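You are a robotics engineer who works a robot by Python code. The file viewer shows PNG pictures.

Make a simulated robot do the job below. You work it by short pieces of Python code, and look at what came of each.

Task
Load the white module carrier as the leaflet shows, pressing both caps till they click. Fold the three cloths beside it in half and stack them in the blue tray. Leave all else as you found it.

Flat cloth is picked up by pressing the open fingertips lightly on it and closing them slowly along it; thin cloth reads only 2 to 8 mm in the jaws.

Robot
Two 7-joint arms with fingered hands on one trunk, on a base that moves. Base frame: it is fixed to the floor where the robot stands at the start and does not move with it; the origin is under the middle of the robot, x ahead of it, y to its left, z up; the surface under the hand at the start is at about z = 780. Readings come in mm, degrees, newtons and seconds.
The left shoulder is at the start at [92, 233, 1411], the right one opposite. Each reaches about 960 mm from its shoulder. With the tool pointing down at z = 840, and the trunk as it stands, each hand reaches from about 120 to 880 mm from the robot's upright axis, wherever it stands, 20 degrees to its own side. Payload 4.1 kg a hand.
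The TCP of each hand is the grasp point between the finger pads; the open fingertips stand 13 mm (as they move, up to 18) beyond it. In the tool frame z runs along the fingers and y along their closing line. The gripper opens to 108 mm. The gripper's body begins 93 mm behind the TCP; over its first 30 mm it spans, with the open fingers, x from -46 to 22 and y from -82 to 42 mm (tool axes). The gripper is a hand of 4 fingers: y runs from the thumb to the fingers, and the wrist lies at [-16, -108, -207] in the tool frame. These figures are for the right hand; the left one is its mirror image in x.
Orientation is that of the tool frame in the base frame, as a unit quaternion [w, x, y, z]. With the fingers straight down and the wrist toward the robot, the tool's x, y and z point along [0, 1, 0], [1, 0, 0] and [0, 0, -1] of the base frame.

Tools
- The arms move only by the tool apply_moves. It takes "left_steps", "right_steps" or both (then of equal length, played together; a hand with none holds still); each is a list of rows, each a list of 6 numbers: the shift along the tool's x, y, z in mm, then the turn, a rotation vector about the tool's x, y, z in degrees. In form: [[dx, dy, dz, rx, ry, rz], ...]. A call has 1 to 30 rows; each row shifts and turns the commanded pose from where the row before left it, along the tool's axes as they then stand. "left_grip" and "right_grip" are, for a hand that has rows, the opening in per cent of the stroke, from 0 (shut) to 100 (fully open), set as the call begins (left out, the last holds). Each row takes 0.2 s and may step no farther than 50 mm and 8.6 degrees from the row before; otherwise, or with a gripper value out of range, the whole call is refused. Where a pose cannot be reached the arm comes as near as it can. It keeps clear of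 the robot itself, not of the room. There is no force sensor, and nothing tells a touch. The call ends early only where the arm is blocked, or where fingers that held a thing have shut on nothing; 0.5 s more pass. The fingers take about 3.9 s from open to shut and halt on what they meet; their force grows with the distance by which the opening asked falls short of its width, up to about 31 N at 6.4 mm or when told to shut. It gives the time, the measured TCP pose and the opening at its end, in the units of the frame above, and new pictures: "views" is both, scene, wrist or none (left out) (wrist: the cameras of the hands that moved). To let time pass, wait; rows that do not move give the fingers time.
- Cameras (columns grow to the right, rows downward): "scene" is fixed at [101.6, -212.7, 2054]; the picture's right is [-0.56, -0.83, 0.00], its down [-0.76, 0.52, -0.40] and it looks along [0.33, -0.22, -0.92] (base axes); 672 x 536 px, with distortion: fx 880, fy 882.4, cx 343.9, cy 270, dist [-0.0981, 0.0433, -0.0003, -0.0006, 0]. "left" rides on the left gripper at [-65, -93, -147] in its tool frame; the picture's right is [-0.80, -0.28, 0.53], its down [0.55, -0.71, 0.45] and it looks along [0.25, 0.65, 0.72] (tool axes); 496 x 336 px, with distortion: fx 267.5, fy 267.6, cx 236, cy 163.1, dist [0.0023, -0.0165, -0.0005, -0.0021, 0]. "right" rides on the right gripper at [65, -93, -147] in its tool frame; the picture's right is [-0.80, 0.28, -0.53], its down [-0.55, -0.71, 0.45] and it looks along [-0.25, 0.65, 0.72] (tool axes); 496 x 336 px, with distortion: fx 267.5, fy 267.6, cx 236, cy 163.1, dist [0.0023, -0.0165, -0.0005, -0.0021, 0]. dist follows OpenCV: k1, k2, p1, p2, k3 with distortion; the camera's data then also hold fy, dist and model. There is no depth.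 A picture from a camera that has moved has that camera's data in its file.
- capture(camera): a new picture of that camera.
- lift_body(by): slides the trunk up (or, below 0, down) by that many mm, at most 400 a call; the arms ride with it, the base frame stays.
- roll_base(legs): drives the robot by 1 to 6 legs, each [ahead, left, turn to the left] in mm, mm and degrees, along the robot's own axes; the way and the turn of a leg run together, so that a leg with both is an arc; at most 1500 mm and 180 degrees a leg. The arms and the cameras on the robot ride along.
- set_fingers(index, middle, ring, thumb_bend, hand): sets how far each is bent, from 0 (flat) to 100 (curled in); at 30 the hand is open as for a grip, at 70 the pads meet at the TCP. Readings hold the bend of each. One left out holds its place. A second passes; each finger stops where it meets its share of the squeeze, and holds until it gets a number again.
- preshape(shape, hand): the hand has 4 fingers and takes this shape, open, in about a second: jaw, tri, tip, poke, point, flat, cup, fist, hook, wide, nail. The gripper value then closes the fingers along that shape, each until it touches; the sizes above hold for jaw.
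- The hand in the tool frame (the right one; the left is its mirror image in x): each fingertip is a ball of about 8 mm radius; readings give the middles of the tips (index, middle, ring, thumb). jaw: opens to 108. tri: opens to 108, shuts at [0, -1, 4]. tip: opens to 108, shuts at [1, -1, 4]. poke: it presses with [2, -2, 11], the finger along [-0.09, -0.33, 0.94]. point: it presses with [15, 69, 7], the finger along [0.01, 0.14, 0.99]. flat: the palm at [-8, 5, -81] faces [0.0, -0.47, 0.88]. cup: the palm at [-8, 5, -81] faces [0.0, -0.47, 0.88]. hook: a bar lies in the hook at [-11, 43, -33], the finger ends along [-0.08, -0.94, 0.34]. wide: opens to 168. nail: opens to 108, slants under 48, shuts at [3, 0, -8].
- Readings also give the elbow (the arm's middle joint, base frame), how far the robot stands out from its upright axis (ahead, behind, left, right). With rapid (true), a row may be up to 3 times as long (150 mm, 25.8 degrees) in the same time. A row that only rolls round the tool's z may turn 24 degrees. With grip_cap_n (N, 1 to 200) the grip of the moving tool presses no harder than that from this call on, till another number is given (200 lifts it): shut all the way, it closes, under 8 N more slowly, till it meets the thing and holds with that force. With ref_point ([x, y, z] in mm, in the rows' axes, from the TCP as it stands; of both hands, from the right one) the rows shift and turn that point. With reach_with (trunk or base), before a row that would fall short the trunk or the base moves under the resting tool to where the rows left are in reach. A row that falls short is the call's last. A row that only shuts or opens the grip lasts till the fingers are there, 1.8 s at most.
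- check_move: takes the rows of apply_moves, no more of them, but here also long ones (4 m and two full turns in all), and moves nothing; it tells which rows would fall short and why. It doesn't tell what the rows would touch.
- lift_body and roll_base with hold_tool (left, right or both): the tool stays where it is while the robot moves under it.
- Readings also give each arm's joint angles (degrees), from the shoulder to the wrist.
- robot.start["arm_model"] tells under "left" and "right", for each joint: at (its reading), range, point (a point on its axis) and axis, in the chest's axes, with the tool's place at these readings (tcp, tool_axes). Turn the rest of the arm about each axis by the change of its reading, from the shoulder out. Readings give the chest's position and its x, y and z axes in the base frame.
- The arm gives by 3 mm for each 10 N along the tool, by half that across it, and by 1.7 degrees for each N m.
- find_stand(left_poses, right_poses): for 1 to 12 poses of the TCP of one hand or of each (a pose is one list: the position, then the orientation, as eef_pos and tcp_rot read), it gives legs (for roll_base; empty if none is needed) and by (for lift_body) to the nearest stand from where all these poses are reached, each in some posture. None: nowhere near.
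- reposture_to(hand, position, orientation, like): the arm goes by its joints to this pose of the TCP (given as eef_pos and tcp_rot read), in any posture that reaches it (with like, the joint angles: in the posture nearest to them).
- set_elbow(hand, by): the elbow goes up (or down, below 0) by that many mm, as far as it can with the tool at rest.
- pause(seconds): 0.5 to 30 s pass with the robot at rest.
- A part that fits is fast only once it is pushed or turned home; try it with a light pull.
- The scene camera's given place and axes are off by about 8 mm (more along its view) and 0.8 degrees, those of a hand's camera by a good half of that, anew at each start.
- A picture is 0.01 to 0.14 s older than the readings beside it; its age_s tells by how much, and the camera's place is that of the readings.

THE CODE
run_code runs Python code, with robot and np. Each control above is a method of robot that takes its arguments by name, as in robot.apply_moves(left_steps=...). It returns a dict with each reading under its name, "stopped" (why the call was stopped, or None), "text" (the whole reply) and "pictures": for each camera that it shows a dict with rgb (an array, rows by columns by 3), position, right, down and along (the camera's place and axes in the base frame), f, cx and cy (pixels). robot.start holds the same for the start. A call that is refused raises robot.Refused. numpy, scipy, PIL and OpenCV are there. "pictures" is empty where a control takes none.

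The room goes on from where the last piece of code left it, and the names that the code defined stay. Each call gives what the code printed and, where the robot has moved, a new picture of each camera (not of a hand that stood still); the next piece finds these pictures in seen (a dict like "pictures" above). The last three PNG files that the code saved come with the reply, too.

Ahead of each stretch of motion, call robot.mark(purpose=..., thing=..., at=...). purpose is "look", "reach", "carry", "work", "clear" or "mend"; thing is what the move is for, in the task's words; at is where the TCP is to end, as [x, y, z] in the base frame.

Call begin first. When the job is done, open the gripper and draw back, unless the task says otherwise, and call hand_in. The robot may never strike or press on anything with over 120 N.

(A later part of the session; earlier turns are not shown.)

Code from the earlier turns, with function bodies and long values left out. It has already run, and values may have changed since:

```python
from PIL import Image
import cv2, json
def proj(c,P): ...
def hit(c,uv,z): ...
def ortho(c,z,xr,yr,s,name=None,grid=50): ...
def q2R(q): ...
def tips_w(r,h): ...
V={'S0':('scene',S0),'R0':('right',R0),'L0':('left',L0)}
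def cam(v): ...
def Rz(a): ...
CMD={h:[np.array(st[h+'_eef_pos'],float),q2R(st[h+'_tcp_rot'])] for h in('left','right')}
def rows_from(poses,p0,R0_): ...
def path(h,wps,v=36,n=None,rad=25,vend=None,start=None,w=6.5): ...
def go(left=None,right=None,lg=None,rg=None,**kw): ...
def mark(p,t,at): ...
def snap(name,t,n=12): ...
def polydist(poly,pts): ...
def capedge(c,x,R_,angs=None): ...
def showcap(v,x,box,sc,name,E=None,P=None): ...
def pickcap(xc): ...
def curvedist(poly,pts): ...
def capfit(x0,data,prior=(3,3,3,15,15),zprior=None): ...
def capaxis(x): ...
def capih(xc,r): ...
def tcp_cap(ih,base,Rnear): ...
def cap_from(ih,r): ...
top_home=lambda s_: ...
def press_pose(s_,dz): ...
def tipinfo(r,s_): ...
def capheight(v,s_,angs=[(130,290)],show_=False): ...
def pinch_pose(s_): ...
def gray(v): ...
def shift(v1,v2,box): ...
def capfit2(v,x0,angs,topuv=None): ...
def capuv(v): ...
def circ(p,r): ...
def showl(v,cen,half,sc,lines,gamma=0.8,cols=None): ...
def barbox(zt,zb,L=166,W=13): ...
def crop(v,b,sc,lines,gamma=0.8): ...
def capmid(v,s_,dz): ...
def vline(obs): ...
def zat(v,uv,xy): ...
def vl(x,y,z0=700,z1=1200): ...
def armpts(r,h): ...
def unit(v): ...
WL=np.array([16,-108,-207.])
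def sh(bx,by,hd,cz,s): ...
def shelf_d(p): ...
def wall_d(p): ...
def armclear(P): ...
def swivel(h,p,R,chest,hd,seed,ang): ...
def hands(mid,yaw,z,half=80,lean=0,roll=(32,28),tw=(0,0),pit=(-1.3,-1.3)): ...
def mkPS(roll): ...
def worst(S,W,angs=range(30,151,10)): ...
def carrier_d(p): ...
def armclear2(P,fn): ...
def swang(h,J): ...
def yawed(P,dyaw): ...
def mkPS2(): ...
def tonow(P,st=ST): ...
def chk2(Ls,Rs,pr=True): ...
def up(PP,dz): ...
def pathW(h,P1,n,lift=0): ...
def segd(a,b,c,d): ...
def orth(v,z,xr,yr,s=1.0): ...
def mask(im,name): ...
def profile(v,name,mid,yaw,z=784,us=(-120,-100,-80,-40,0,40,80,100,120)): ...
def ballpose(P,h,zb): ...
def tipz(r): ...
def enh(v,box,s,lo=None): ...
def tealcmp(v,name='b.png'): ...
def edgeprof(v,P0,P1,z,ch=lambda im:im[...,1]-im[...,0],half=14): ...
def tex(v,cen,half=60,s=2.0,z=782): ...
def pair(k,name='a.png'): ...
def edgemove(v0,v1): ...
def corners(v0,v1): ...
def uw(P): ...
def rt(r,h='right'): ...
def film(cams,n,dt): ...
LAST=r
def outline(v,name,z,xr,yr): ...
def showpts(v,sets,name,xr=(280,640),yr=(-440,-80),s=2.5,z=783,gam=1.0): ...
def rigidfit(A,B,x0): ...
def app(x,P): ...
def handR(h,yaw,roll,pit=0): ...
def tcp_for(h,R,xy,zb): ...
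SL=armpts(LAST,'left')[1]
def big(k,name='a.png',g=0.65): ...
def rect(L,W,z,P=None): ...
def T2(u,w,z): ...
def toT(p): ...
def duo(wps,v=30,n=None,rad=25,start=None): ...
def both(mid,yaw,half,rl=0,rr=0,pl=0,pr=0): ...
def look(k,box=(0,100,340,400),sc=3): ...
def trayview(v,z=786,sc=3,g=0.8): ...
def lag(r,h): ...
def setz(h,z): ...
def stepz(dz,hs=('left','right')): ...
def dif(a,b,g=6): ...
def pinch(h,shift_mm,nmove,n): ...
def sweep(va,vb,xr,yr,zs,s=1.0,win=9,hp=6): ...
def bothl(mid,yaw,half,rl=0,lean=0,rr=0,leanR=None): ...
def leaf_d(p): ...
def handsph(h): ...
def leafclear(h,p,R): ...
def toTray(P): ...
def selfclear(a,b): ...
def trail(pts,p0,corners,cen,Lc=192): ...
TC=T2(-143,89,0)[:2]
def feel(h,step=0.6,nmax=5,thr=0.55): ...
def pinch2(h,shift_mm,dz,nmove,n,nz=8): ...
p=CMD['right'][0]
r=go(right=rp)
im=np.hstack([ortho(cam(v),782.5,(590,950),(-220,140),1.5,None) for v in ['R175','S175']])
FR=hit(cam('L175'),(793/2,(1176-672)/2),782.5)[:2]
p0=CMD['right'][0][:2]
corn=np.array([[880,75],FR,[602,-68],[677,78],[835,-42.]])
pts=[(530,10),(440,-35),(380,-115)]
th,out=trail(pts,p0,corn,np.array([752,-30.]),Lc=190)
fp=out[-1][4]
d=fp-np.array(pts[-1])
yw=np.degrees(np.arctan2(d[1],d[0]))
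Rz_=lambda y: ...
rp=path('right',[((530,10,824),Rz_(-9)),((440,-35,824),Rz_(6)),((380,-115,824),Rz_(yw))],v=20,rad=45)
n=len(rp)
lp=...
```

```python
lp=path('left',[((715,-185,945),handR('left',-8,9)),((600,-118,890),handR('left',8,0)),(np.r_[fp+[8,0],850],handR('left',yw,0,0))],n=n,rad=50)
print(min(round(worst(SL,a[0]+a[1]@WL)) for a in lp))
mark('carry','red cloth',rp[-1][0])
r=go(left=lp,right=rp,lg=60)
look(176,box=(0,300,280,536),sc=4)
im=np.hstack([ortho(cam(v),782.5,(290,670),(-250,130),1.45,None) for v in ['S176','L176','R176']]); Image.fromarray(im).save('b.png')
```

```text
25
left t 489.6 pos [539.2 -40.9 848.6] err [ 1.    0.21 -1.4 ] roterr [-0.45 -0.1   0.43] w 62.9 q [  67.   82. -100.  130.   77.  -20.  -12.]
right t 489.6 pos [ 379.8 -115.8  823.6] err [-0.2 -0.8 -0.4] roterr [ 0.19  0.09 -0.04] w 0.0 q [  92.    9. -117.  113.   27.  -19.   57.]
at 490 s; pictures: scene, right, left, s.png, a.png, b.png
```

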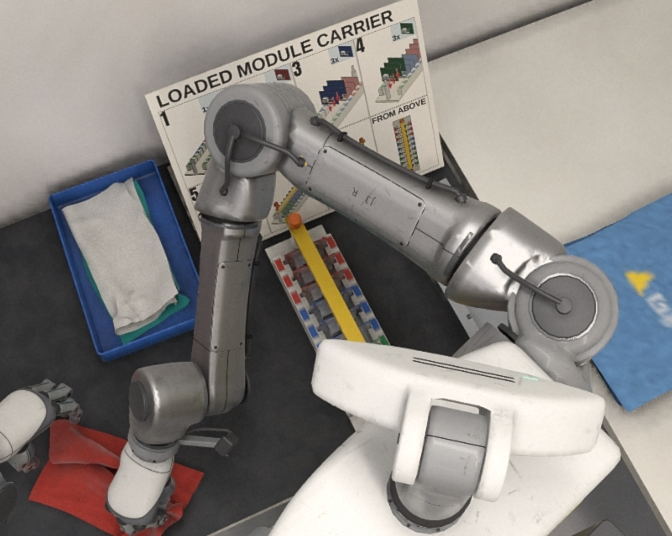

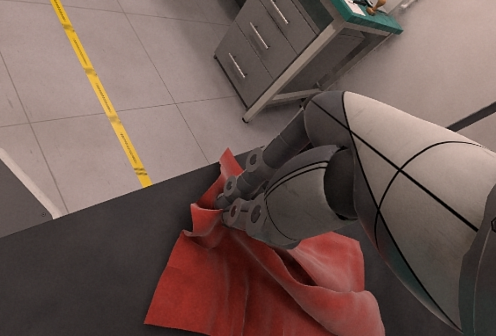

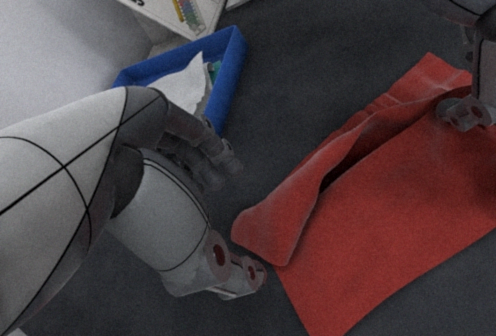

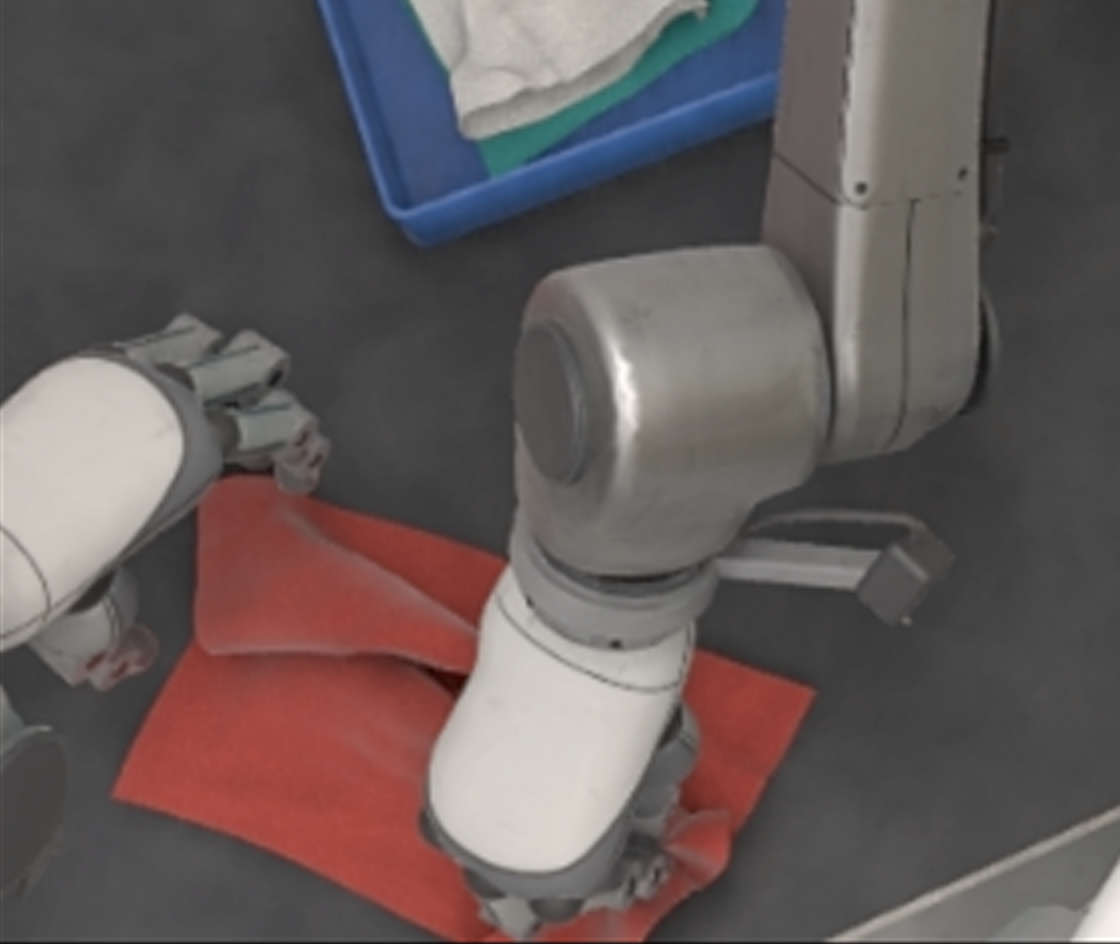

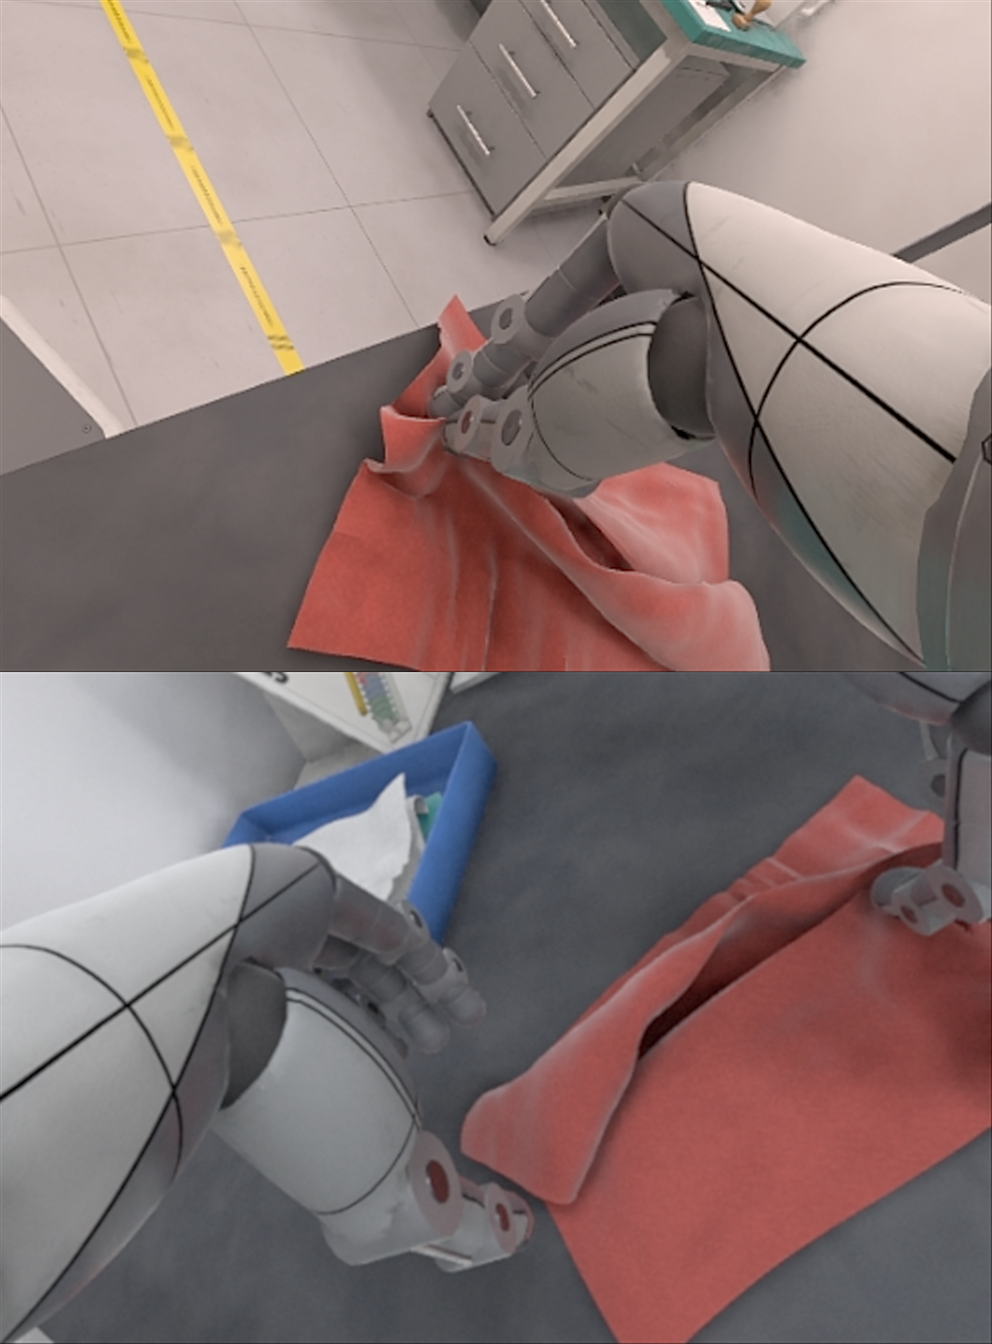

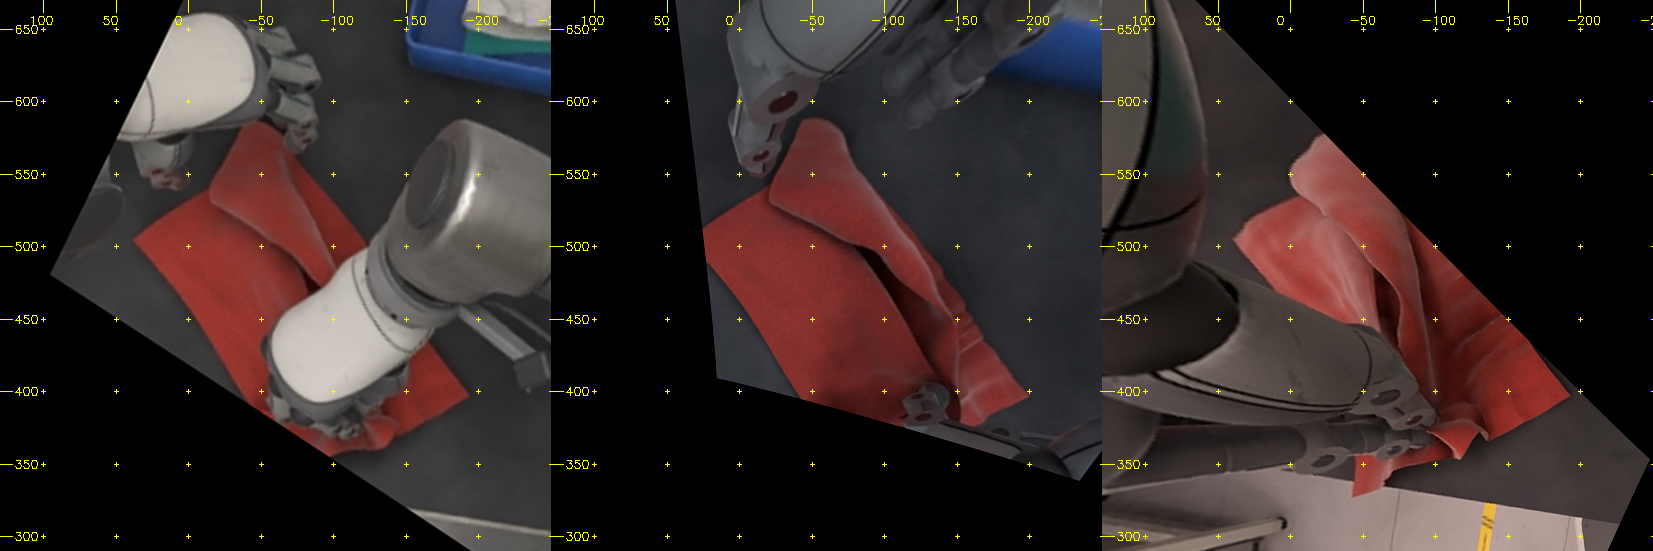

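```python
snap('S176','scene',40); snap('L176','left',40); snap('R176','right',40)
def enh(v,box,sc):
    im=np.asarray(V[v][1]['rgb'],float)[box[1]:box[3],box[0]:box[2]]
    im=cv2.resize(im,None,fx=sc,fy=sc,interpolation=cv2.INTER_CUBIC)
    hi=np.percentile(im[...,0],99.5); return (np.clip(im/hi,0,1)**0.9*255).astype(np.uint8)
a=enh('S176',(15,400,135,520),6); b=enh('L176',(220,100,400,280),4); c_=enh('R176',(250,216,400,336),6)
Image.fromarray(np.hstack([a,b])).save('a.png'); Image.fromarray(c_).save('b.png')
print(cam('L176')['position'],cam('R176')['position'])
```

```text
[439.26  14.9  996.19] [ 363.41 -234.21  975.59]
at 490 s; pictures: a.png, b.png
```

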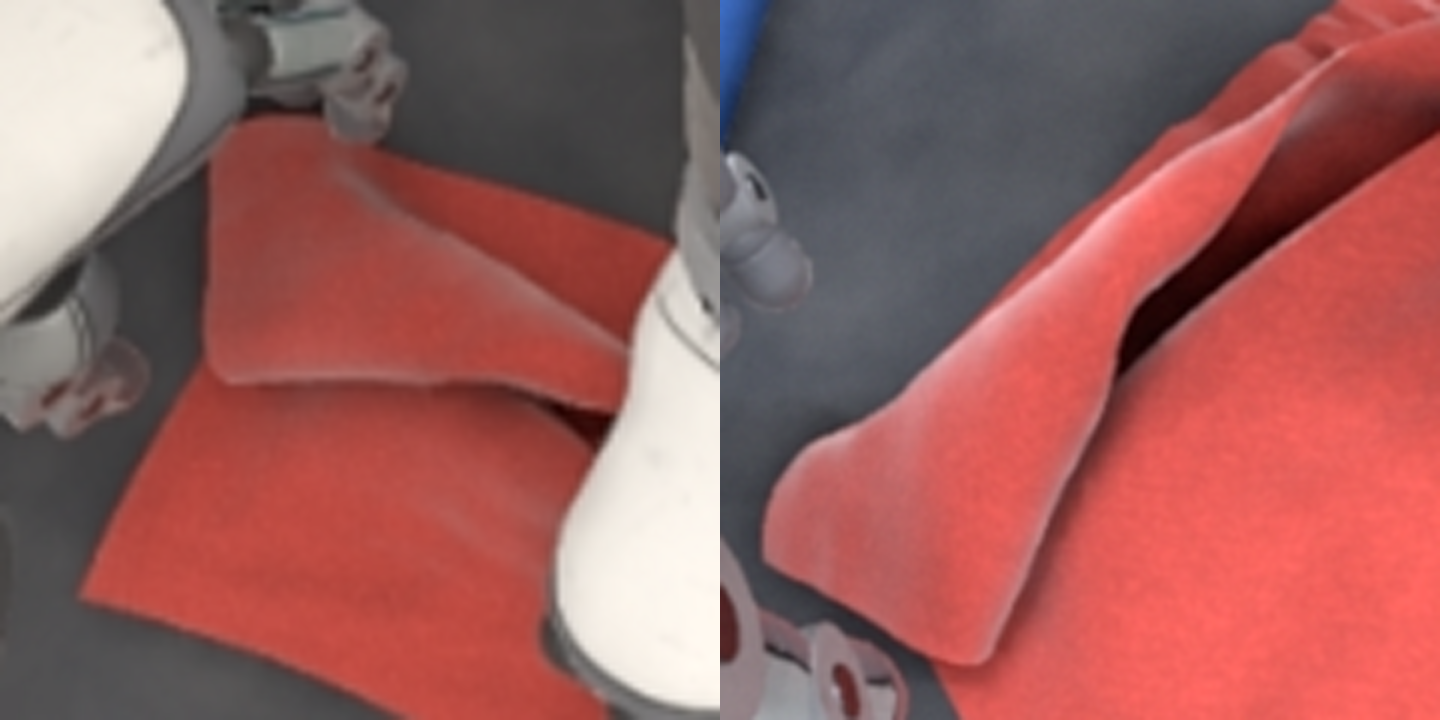

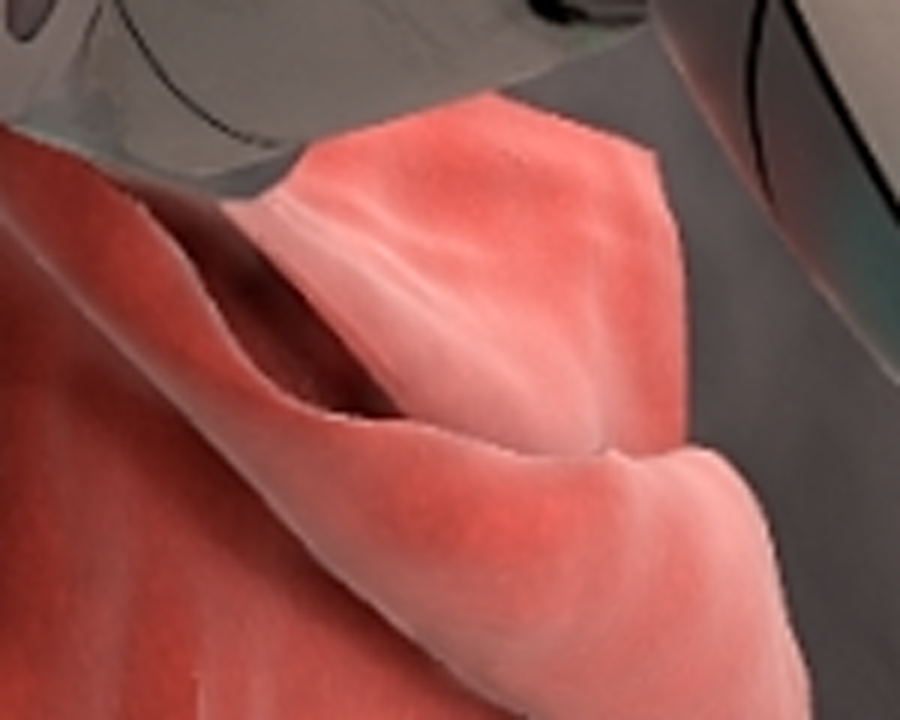

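```python
def curve3(va,pa,vb,pb,zr=(782,835)):
    pb=np.vstack([np.linspace(pb[i],pb[i+1],30) for i in range(len(pb)-1)]); out=[]
    for uv in pa:
        zs=np.arange(*zr,0.5); P=np.array([hit(cam(va),uv,z) for z in zs]); q=proj(cam(vb),P)
        d=np.min(np.linalg.norm(q[:,None]-pb[None],axis=2),1); k=d.argmin(); out.append(np.r_[P[k],d[k]])
    return np.array(out)
St=np.array([(225,383),(290,377),(340,373),(410,378),(480,382),(545,400),(610,412)])/6+[15,400]
Lt=np.array([(265,662),(320,520),(380,410),(400,335),(420,298),(500,230),(570,120)])/4+[220,100]
Rt=np.array([(705,450),(660,460),(610,452),(540,458),(400,420),(300,405),(240,350),(190,265),(140,205)])/6+[250,216]
print('tip line S-R\n',curve3('S176',St,'R176',Rt).round(1)); print('tip line L-R\n',curve3('L176',Lt,'R176',Rt).round(1))
L1=np.array([(400,378),(480,305),(560,240),(640,185),(715,135)])/4+[220,100]; R1=np.array([(410,415),(340,330),(270,255),(220,205)])/6+[250,216]
print('left ridge L-R\n',curve3('L176',L1,'R176',R1).round(1))
Sr=np.array([(345,180),(400,215),(480,265),(560,315),(625,355)])/6+[15,400]; Lr=np.array([(100,445),(165,405),(230,345),(330,262),(420,185),(540,110)])/4+[220,100]
print('right crest S-L\n',curve3('S176',Sr,'L176',Lr).round(1))
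for nm,pp in [('left edge',[(82,598),(200,632),(300,665),(395,718)]),('far edge',[(82,598),(130,480),(200,358)]),('right edge',[(385,152),(500,185),(670,240)])]:
    print(nm,[hit(cam('S176'),np.array(q)/6+[15,400],782.5)[:2].round().tolist() for q in pp])
```

```text
tip line S-R
 [[530.5 -14.9 782.    0.6]
 [518.7 -31.  795.    0. ]
 [509.4 -43.1 805.5   0. ]
 [496.7 -57.6 813.    0.2]
 [485.7 -71.5 816.    0.1]
 [472.8 -82.7 818.    0.2]
 [460.5 -94.7 822.5   0.2]]
tip line L-R
 [[ 528.4  -19.5  787.     0.2]
 [ 510.1  -41.9  804.5    0.1]
 [ 495.4  -59.1  812.5    0.1]
 [ 488.3  -68.9  822.     0.2]
 [ 483.8  -74.5  824.     0.2]
 [ 469.7  -86.5  821.5    0.2]
 [ 455.2 -101.3  828.5    0.2]]
left ridge L-R
 [[495.  -70.3 800.   22.1]
 [477.1 -79.3 808.    8. ]
 [461.1 -86.  815.    0.1]
 [446.9 -91.2 819.5   0.1]
 [434.7 -95.7 823.    0.2]]
right crest S-L
 [[ 550.5  -65.8  805.     0.1]
 [ 534.1  -73.5  809.     0.2]
 [ 510.3  -84.8  816.     0.3]
 [ 487.2  -95.7  822.5    0.2]
 [ 470.2 -104.1  823.     0.1]]
left edge [[503.0, 38.0], [480.0, 18.0], [460.0, 1.0], [437.0, -12.0]]
far edge [[503.0, 38.0], [522.0, 15.0], [539.0, -13.0]]
right edge [[559.0, -75.0], [536.0, -95.0], [501.0, -123.0]]
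at 490 s; pictures: none, as the robot has not moved
```

```python
FT=np.array([0,60.5,4.])
def fpose(xy,ztip,yaw,pit):
    R=handR('left',yaw,0,pit); return (np.r_[xy,ztip]-R@FT,R)
print(handR('left',0,0,8)@FT)
F0=np.array([528.0,-93.0])
a0=fpose(F0,790.2,34,8)
lp=path('left',[(a0[0]+[2,-3,36],a0[1]),a0],n=10,rad=12)
print(a0[0],[round(selfclear(a,tuple(CMD['right']))) for a in lp],round(worst(SL,a0[0]+a0[1]@WL)))
print(robot.check_move(left_steps=rows_from(lp,*CMD['left']))['text'])
```

```text
[  0.   -59.35 -12.38]
[494.81 -43.79 802.58] [82, 77, 69, 62, 55, 46, 38, 32, 29, 28] 68
every row is in reach
left fingertips at the last pose, as now bent (base frame): [[510.0, -80.0, 792.0], [525.0, -70.0, 791.0], [540.0, -61.0, 795.0], [476.0, -7.0, 804.0]]
at 490 s; pictures: scene
```

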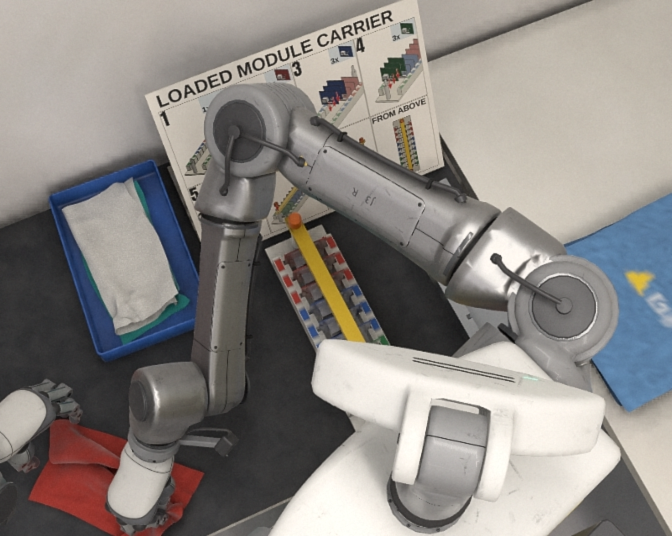

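```python
lp=path('left',[(a0[0]+[3,-4,36],a0[1])],n=7)+path('left',[a0],n=5,start=(a0[0]+[3,-4,36],a0[1]))
pr_=CMD['right'][0][:2]
def arc(ang,ztip): return fpose(pr_+Rz(-ang)[:2,:2]@(F0-pr_),ztip,34-ang,8)
print([round(selfclear(arc(a,789),tuple(CMD['right']))) for a in (0,10,20,30,35)])
mark('mend','red cloth',a0[0])
r=go(left=lp,lg=97)
def tipz(r,h,loc): return r[h+'_eef_pos'][2]+(q2R(r[h+'_tcp_rot'])@loc)[2]
print(tips_w(r,'left').round(1),tipz(r,'left',FT))
look(177,box=(0,300,280,536),sc=4)
```

```text
[27, 27, 28, 31, 32]
left t 492.5 pos [495.4 -43.2 801.9] err [ 0.59  0.59 -0.68] roterr [-0.09  0.04  0.32] w 104.3 q [ 53.  80. -95. 132.  44. -30.  18.]
[[520.4 -96.8 789.9]
 [536.2 -86.3 789.9]
 [552.5 -77.6 794. ]
 [468.5  10.5 808.7]] 789.6145402088569
at 492 s; pictures: scene, left, s.png, a.png
```

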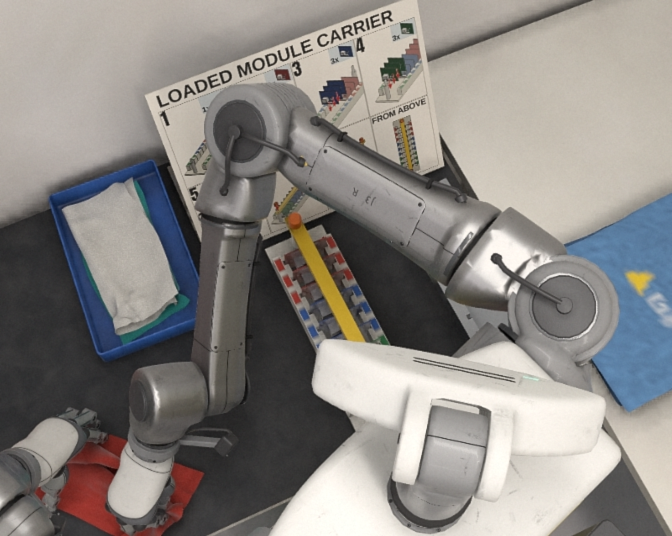

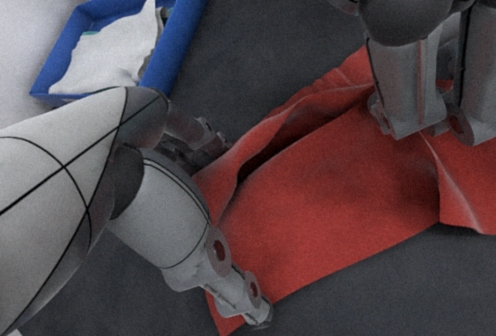

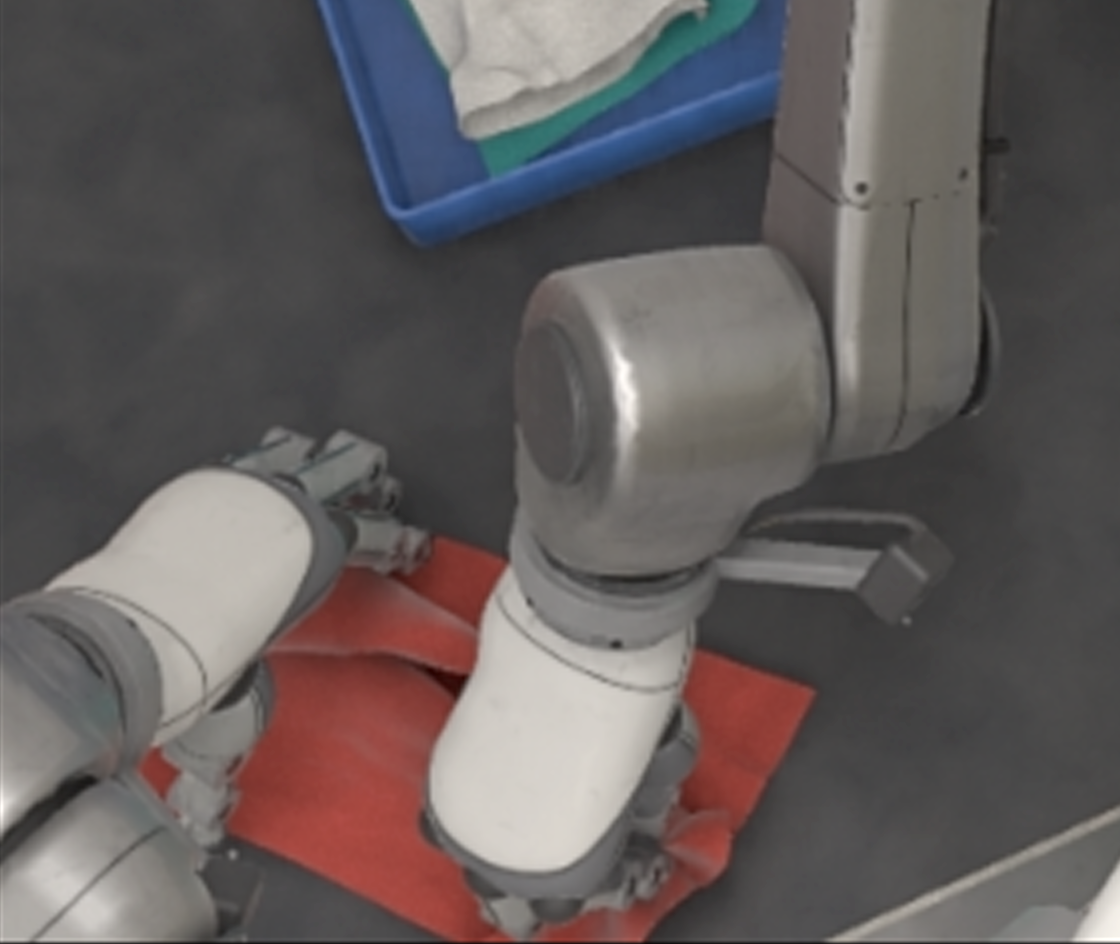

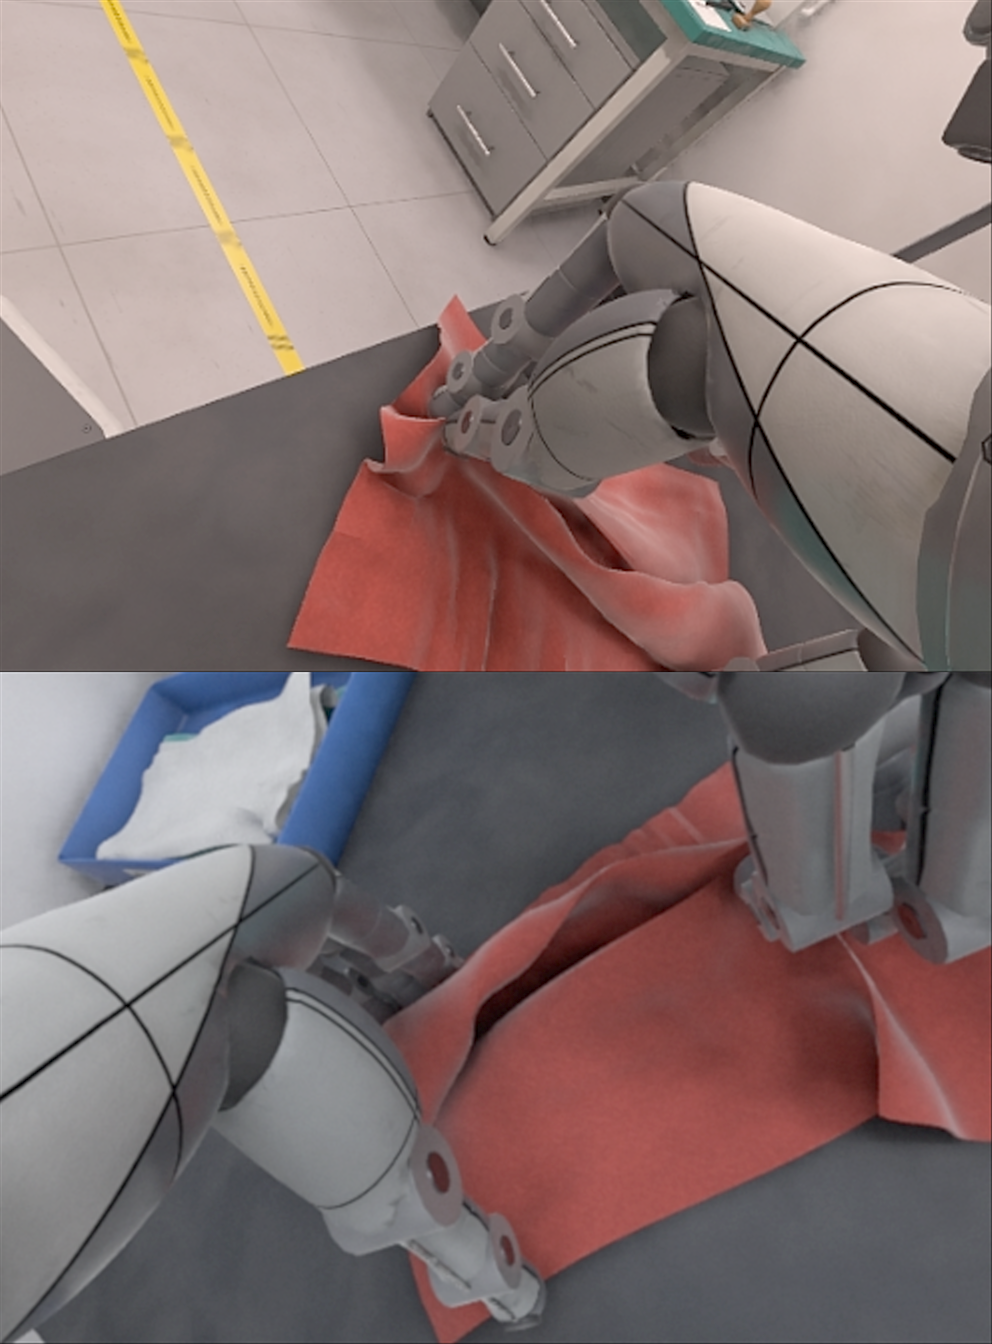

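```python
b,zs=feel('left',0.6,4,0.5); print(tipz(LAST,'left',FT),tips_w(LAST,'left').round(1))
```

```text
left t 493.2 pos [495.7 -43.1 801.4] err [ 0.89  0.69 -0.58] roterr [-0.2   0.01  0.33] w 104.3 q [ 53.  80. -95. 132.  44. -30.  18.]
left t 493.9 pos [495.5 -43.5 801.2] err [ 0.69  0.29 -0.18] roterr [-0.35  0.08  0.21] w 104.1 q [ 52.  80. -95. 132.  44. -30.  19.]
baseline -0.68 z [801.4, 801.2] lag 0.5
789.1780947488562 [[520.7 -97.1 789.5]
 [535.9 -86.5 789. ]
 [552.7 -77.8 793.6]
 [468.5  10.1 807.7]]
at 494 s; pictures: scene
```

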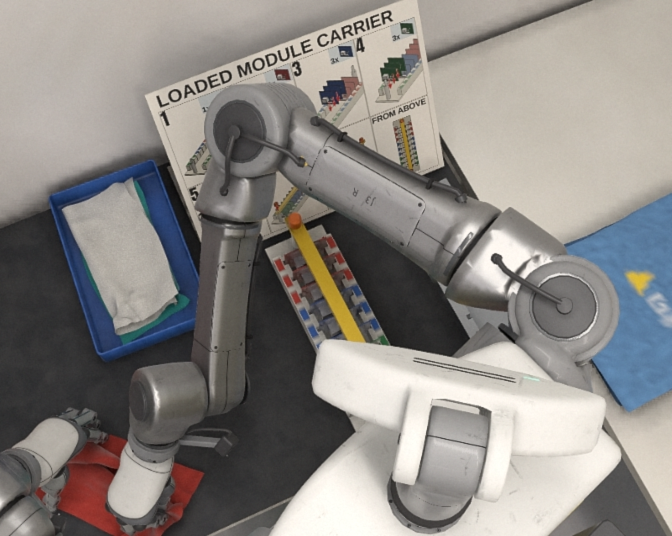

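```python
ps=[arc(a,789.15) for a in (1.5,4,7,10,13,15.5,17)]
mark('mend','red cloth',ps[-1][0])
r=go(left=ps); print(tipz(r,'left',FT),tips_w(r,'left').round(1))
look(178,box=(0,300,280,536),sc=4)
```

```text
left t 495.8 pos [511.1 -80.7 800.8] err [ 0.49 -0.23 -0.73] roterr [-0.23  0.01  0.17] w 103.7 q [  64.   73. -103.  130.   60.  -29.   -2.]
788.6590454306381 [[ 519.5 -139.3  789. ]
 [ 537.4 -134.3  788.9]
 [ 555.7 -130.2  793.1]
 [ 500.9  -21.6  807.4]]
at 496 s; pictures: scene, left, s.png, a.png
```

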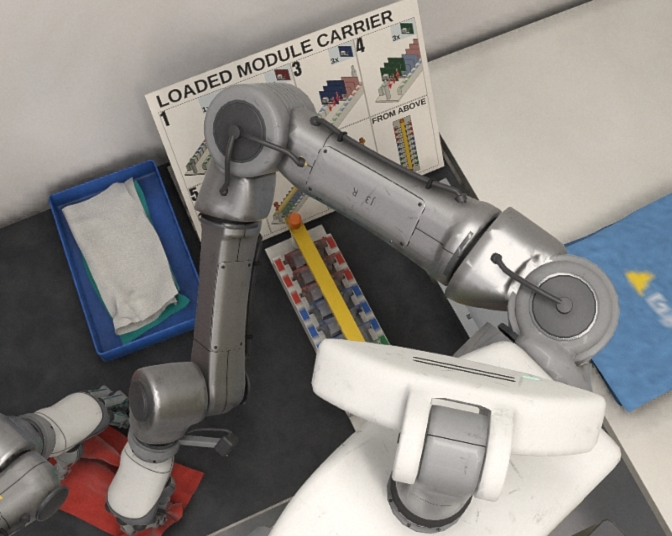

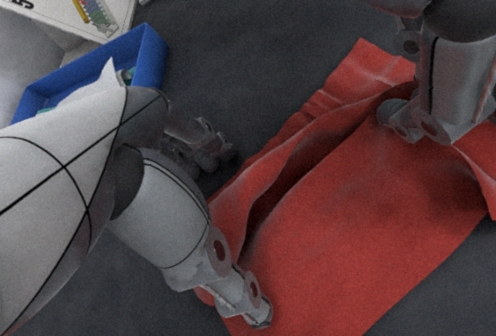

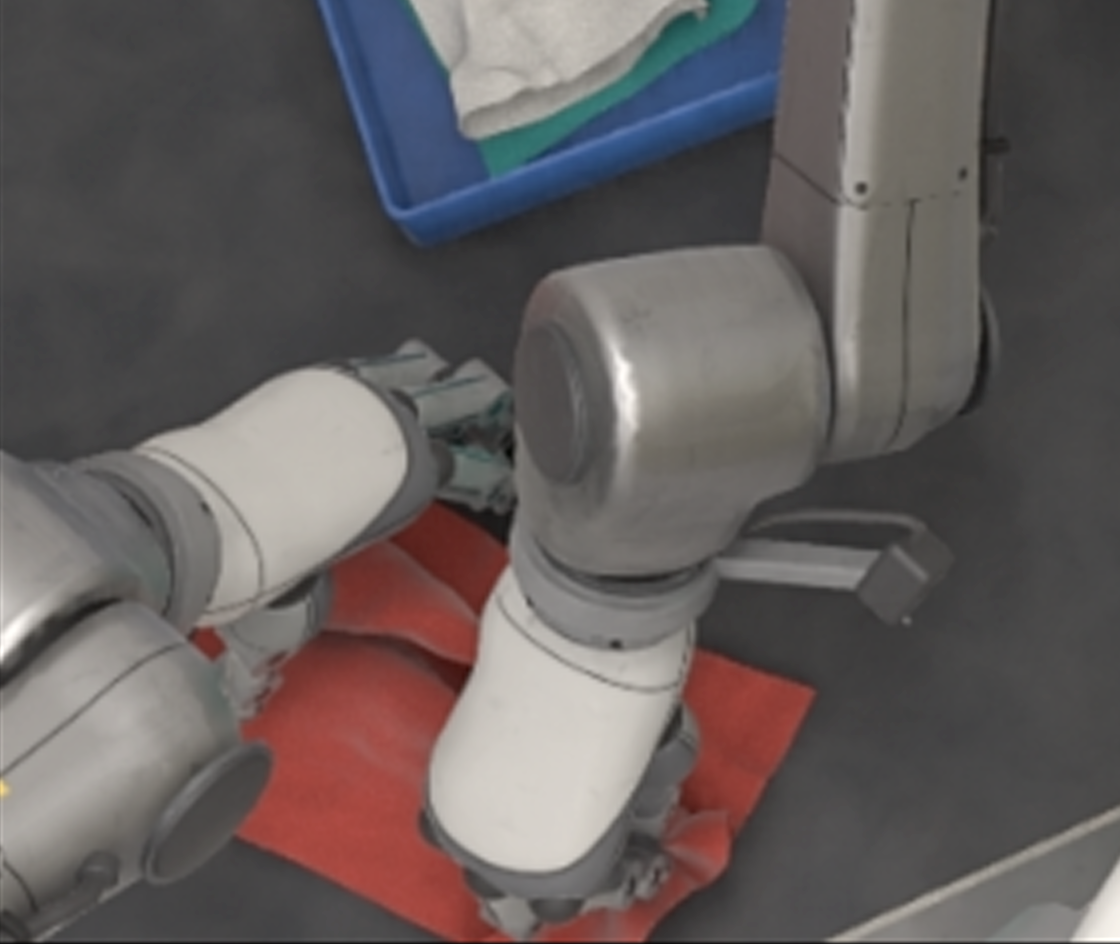

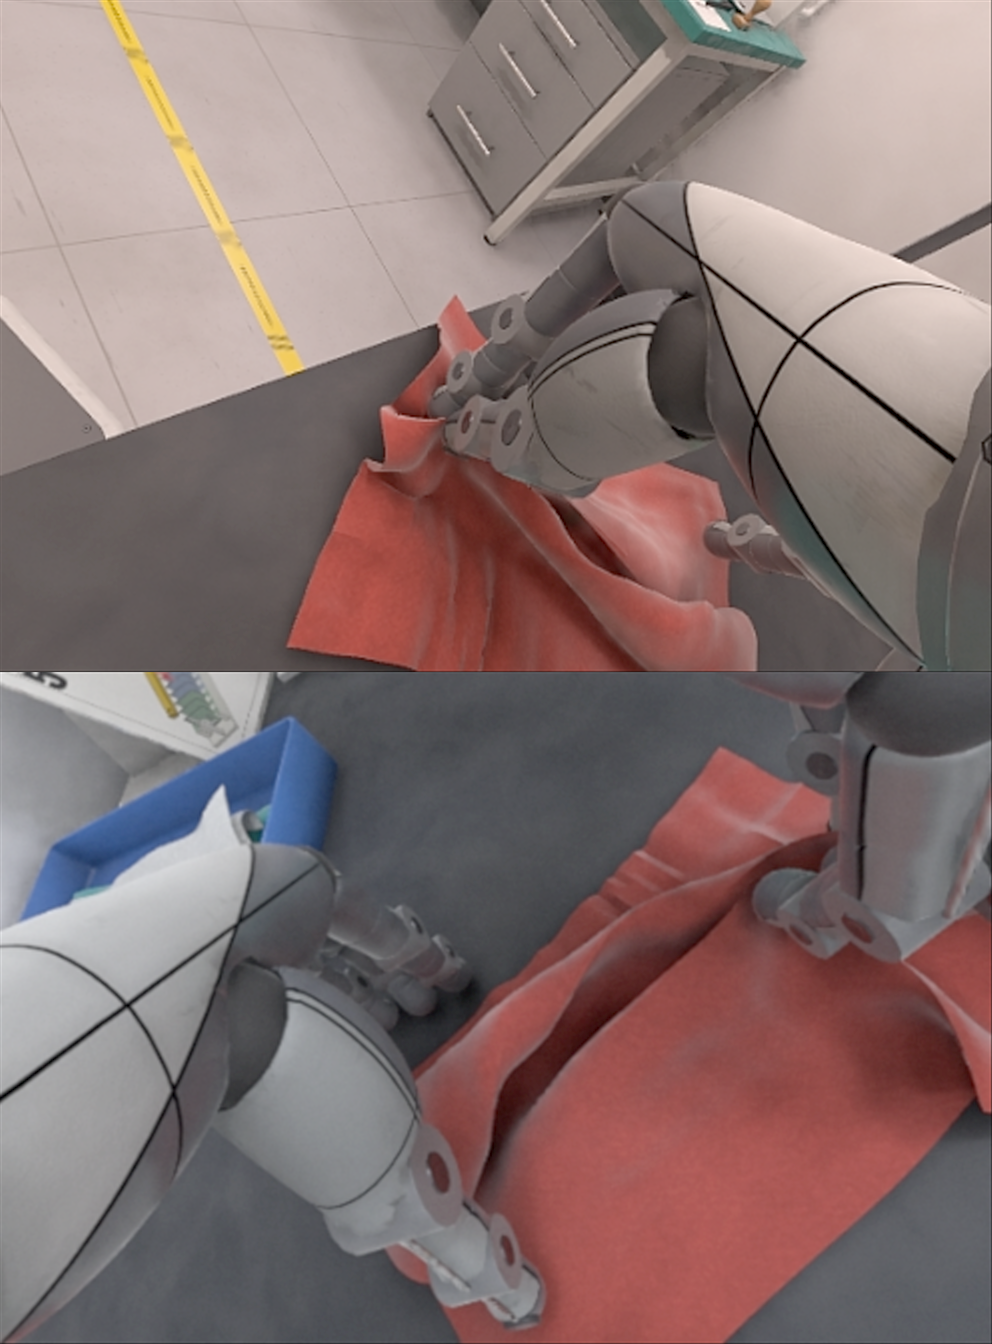

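```python
snap('S178','scene',40); snap('L178','left',40); snap('R178','right',40)
im=np.hstack([ortho(cam(v),z,(400,620),(-170,50),2.5,None,grid=20) for v,z in [('S178',782.5),('L178',782.5),('R178',782.5)]]); Image.fromarray(im).save('b.png')
a=enh('S178',(40,400,140,500),7); b=enh('L178',(190,120,365,295),4); Image.fromarray(np.hstack([a,b])).save('a.png')
Image.fromarray(enh('R178',(250,216,400,336),6)).save('s.png')
```

```text
at 496 s; pictures: b.png, a.png, s.png
```

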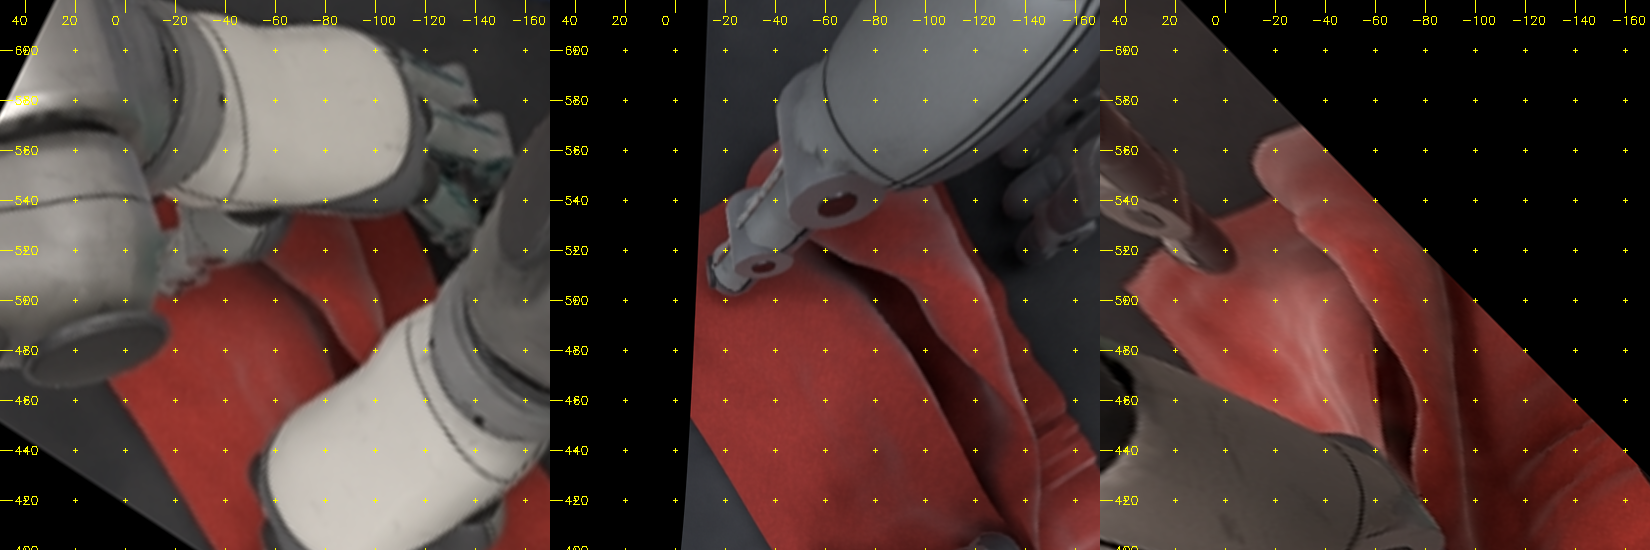

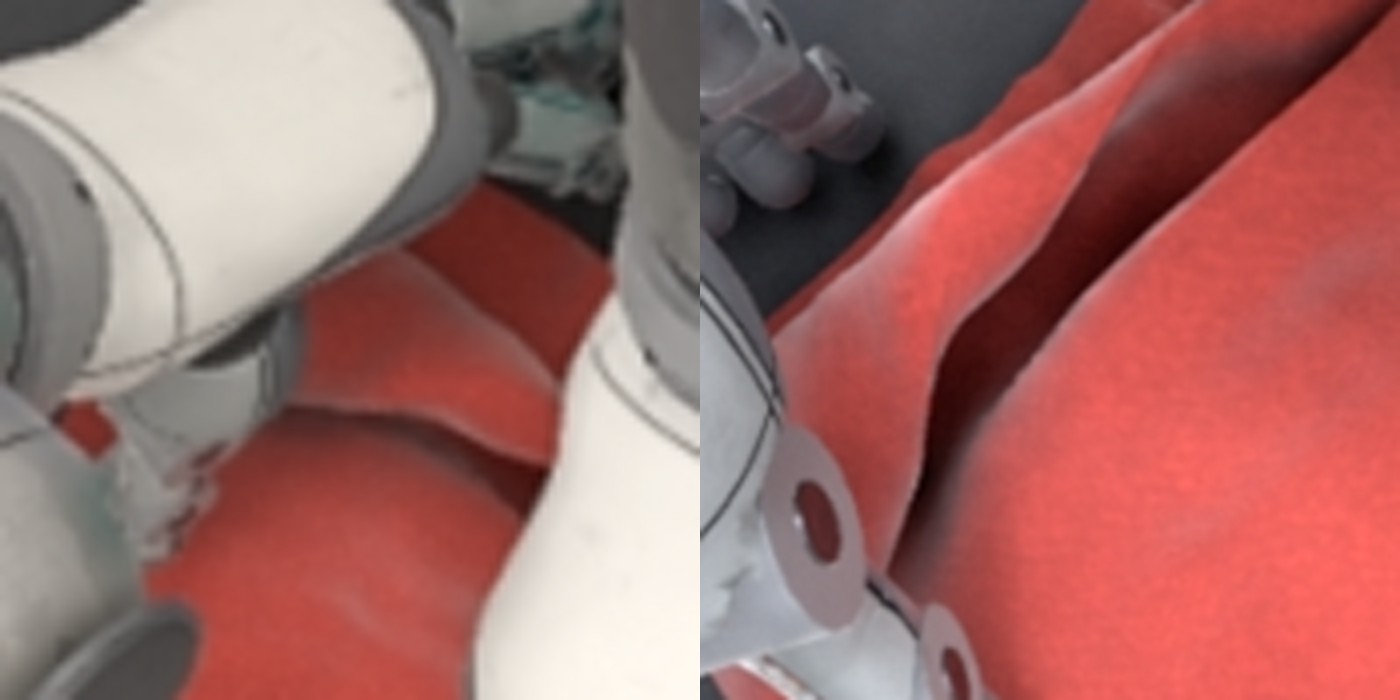

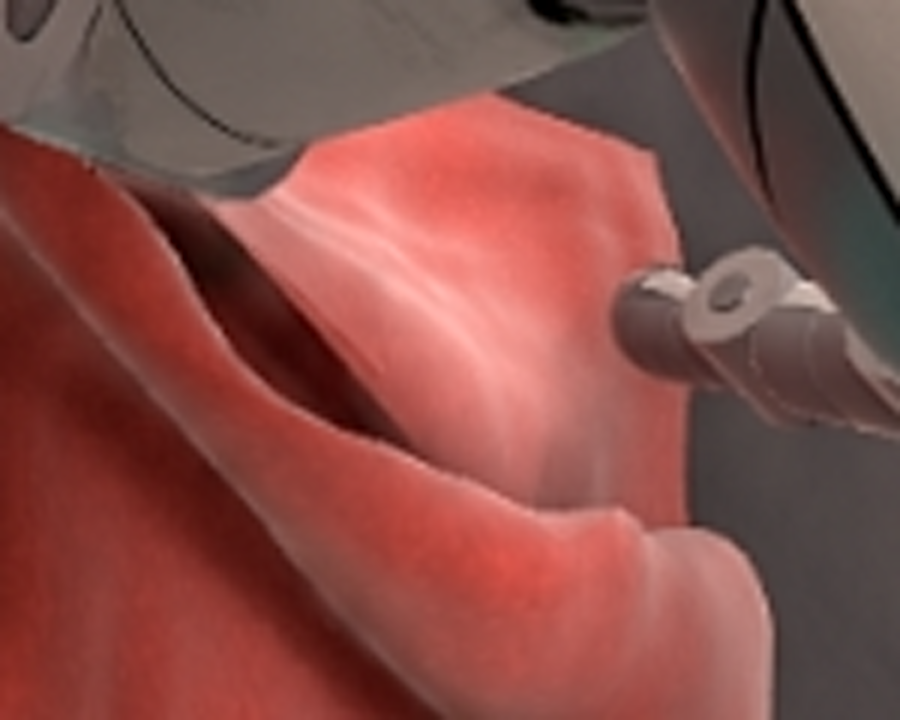

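```python
RU=handR('left',32,0,0.0); PU=np.array([535.0,-81.0]); p=CMD['left'][0]
l1=path('left',[(p+[0,0,30],None),(np.r_[PU,838],RU)],n=13,rad=14)
l2=path('left',[(np.r_[PU,794.9],RU)],n=6,start=l1[-1])
mark('mend','red cloth',np.r_[PU,795])
r=go(left=l1+l2,lg=23)
print(r['stopped'],tips_w(r,'left').round(1),r['left_bend'])
look(179,box=(0,300,280,536),sc=4)
```

```text
left t 500.2 pos [535.1 -81.  793.9] err [ 0.1  0.  -1. ] roterr [-0.22 -0.06  0.31] w 24.1 q [ 50.  74. -92. 127.  44. -23.  16.]
None [[ 538.7 -102.2  789.7]
 [ 554.4  -92.6  790.6]
 [ 569.2  -85.4  793.9]
 [ 524.9  -62.8  790.9]] [61.0, 61.0, 61.0, 61.0]
at 500 s; pictures: scene, left, s.png, a.png
```

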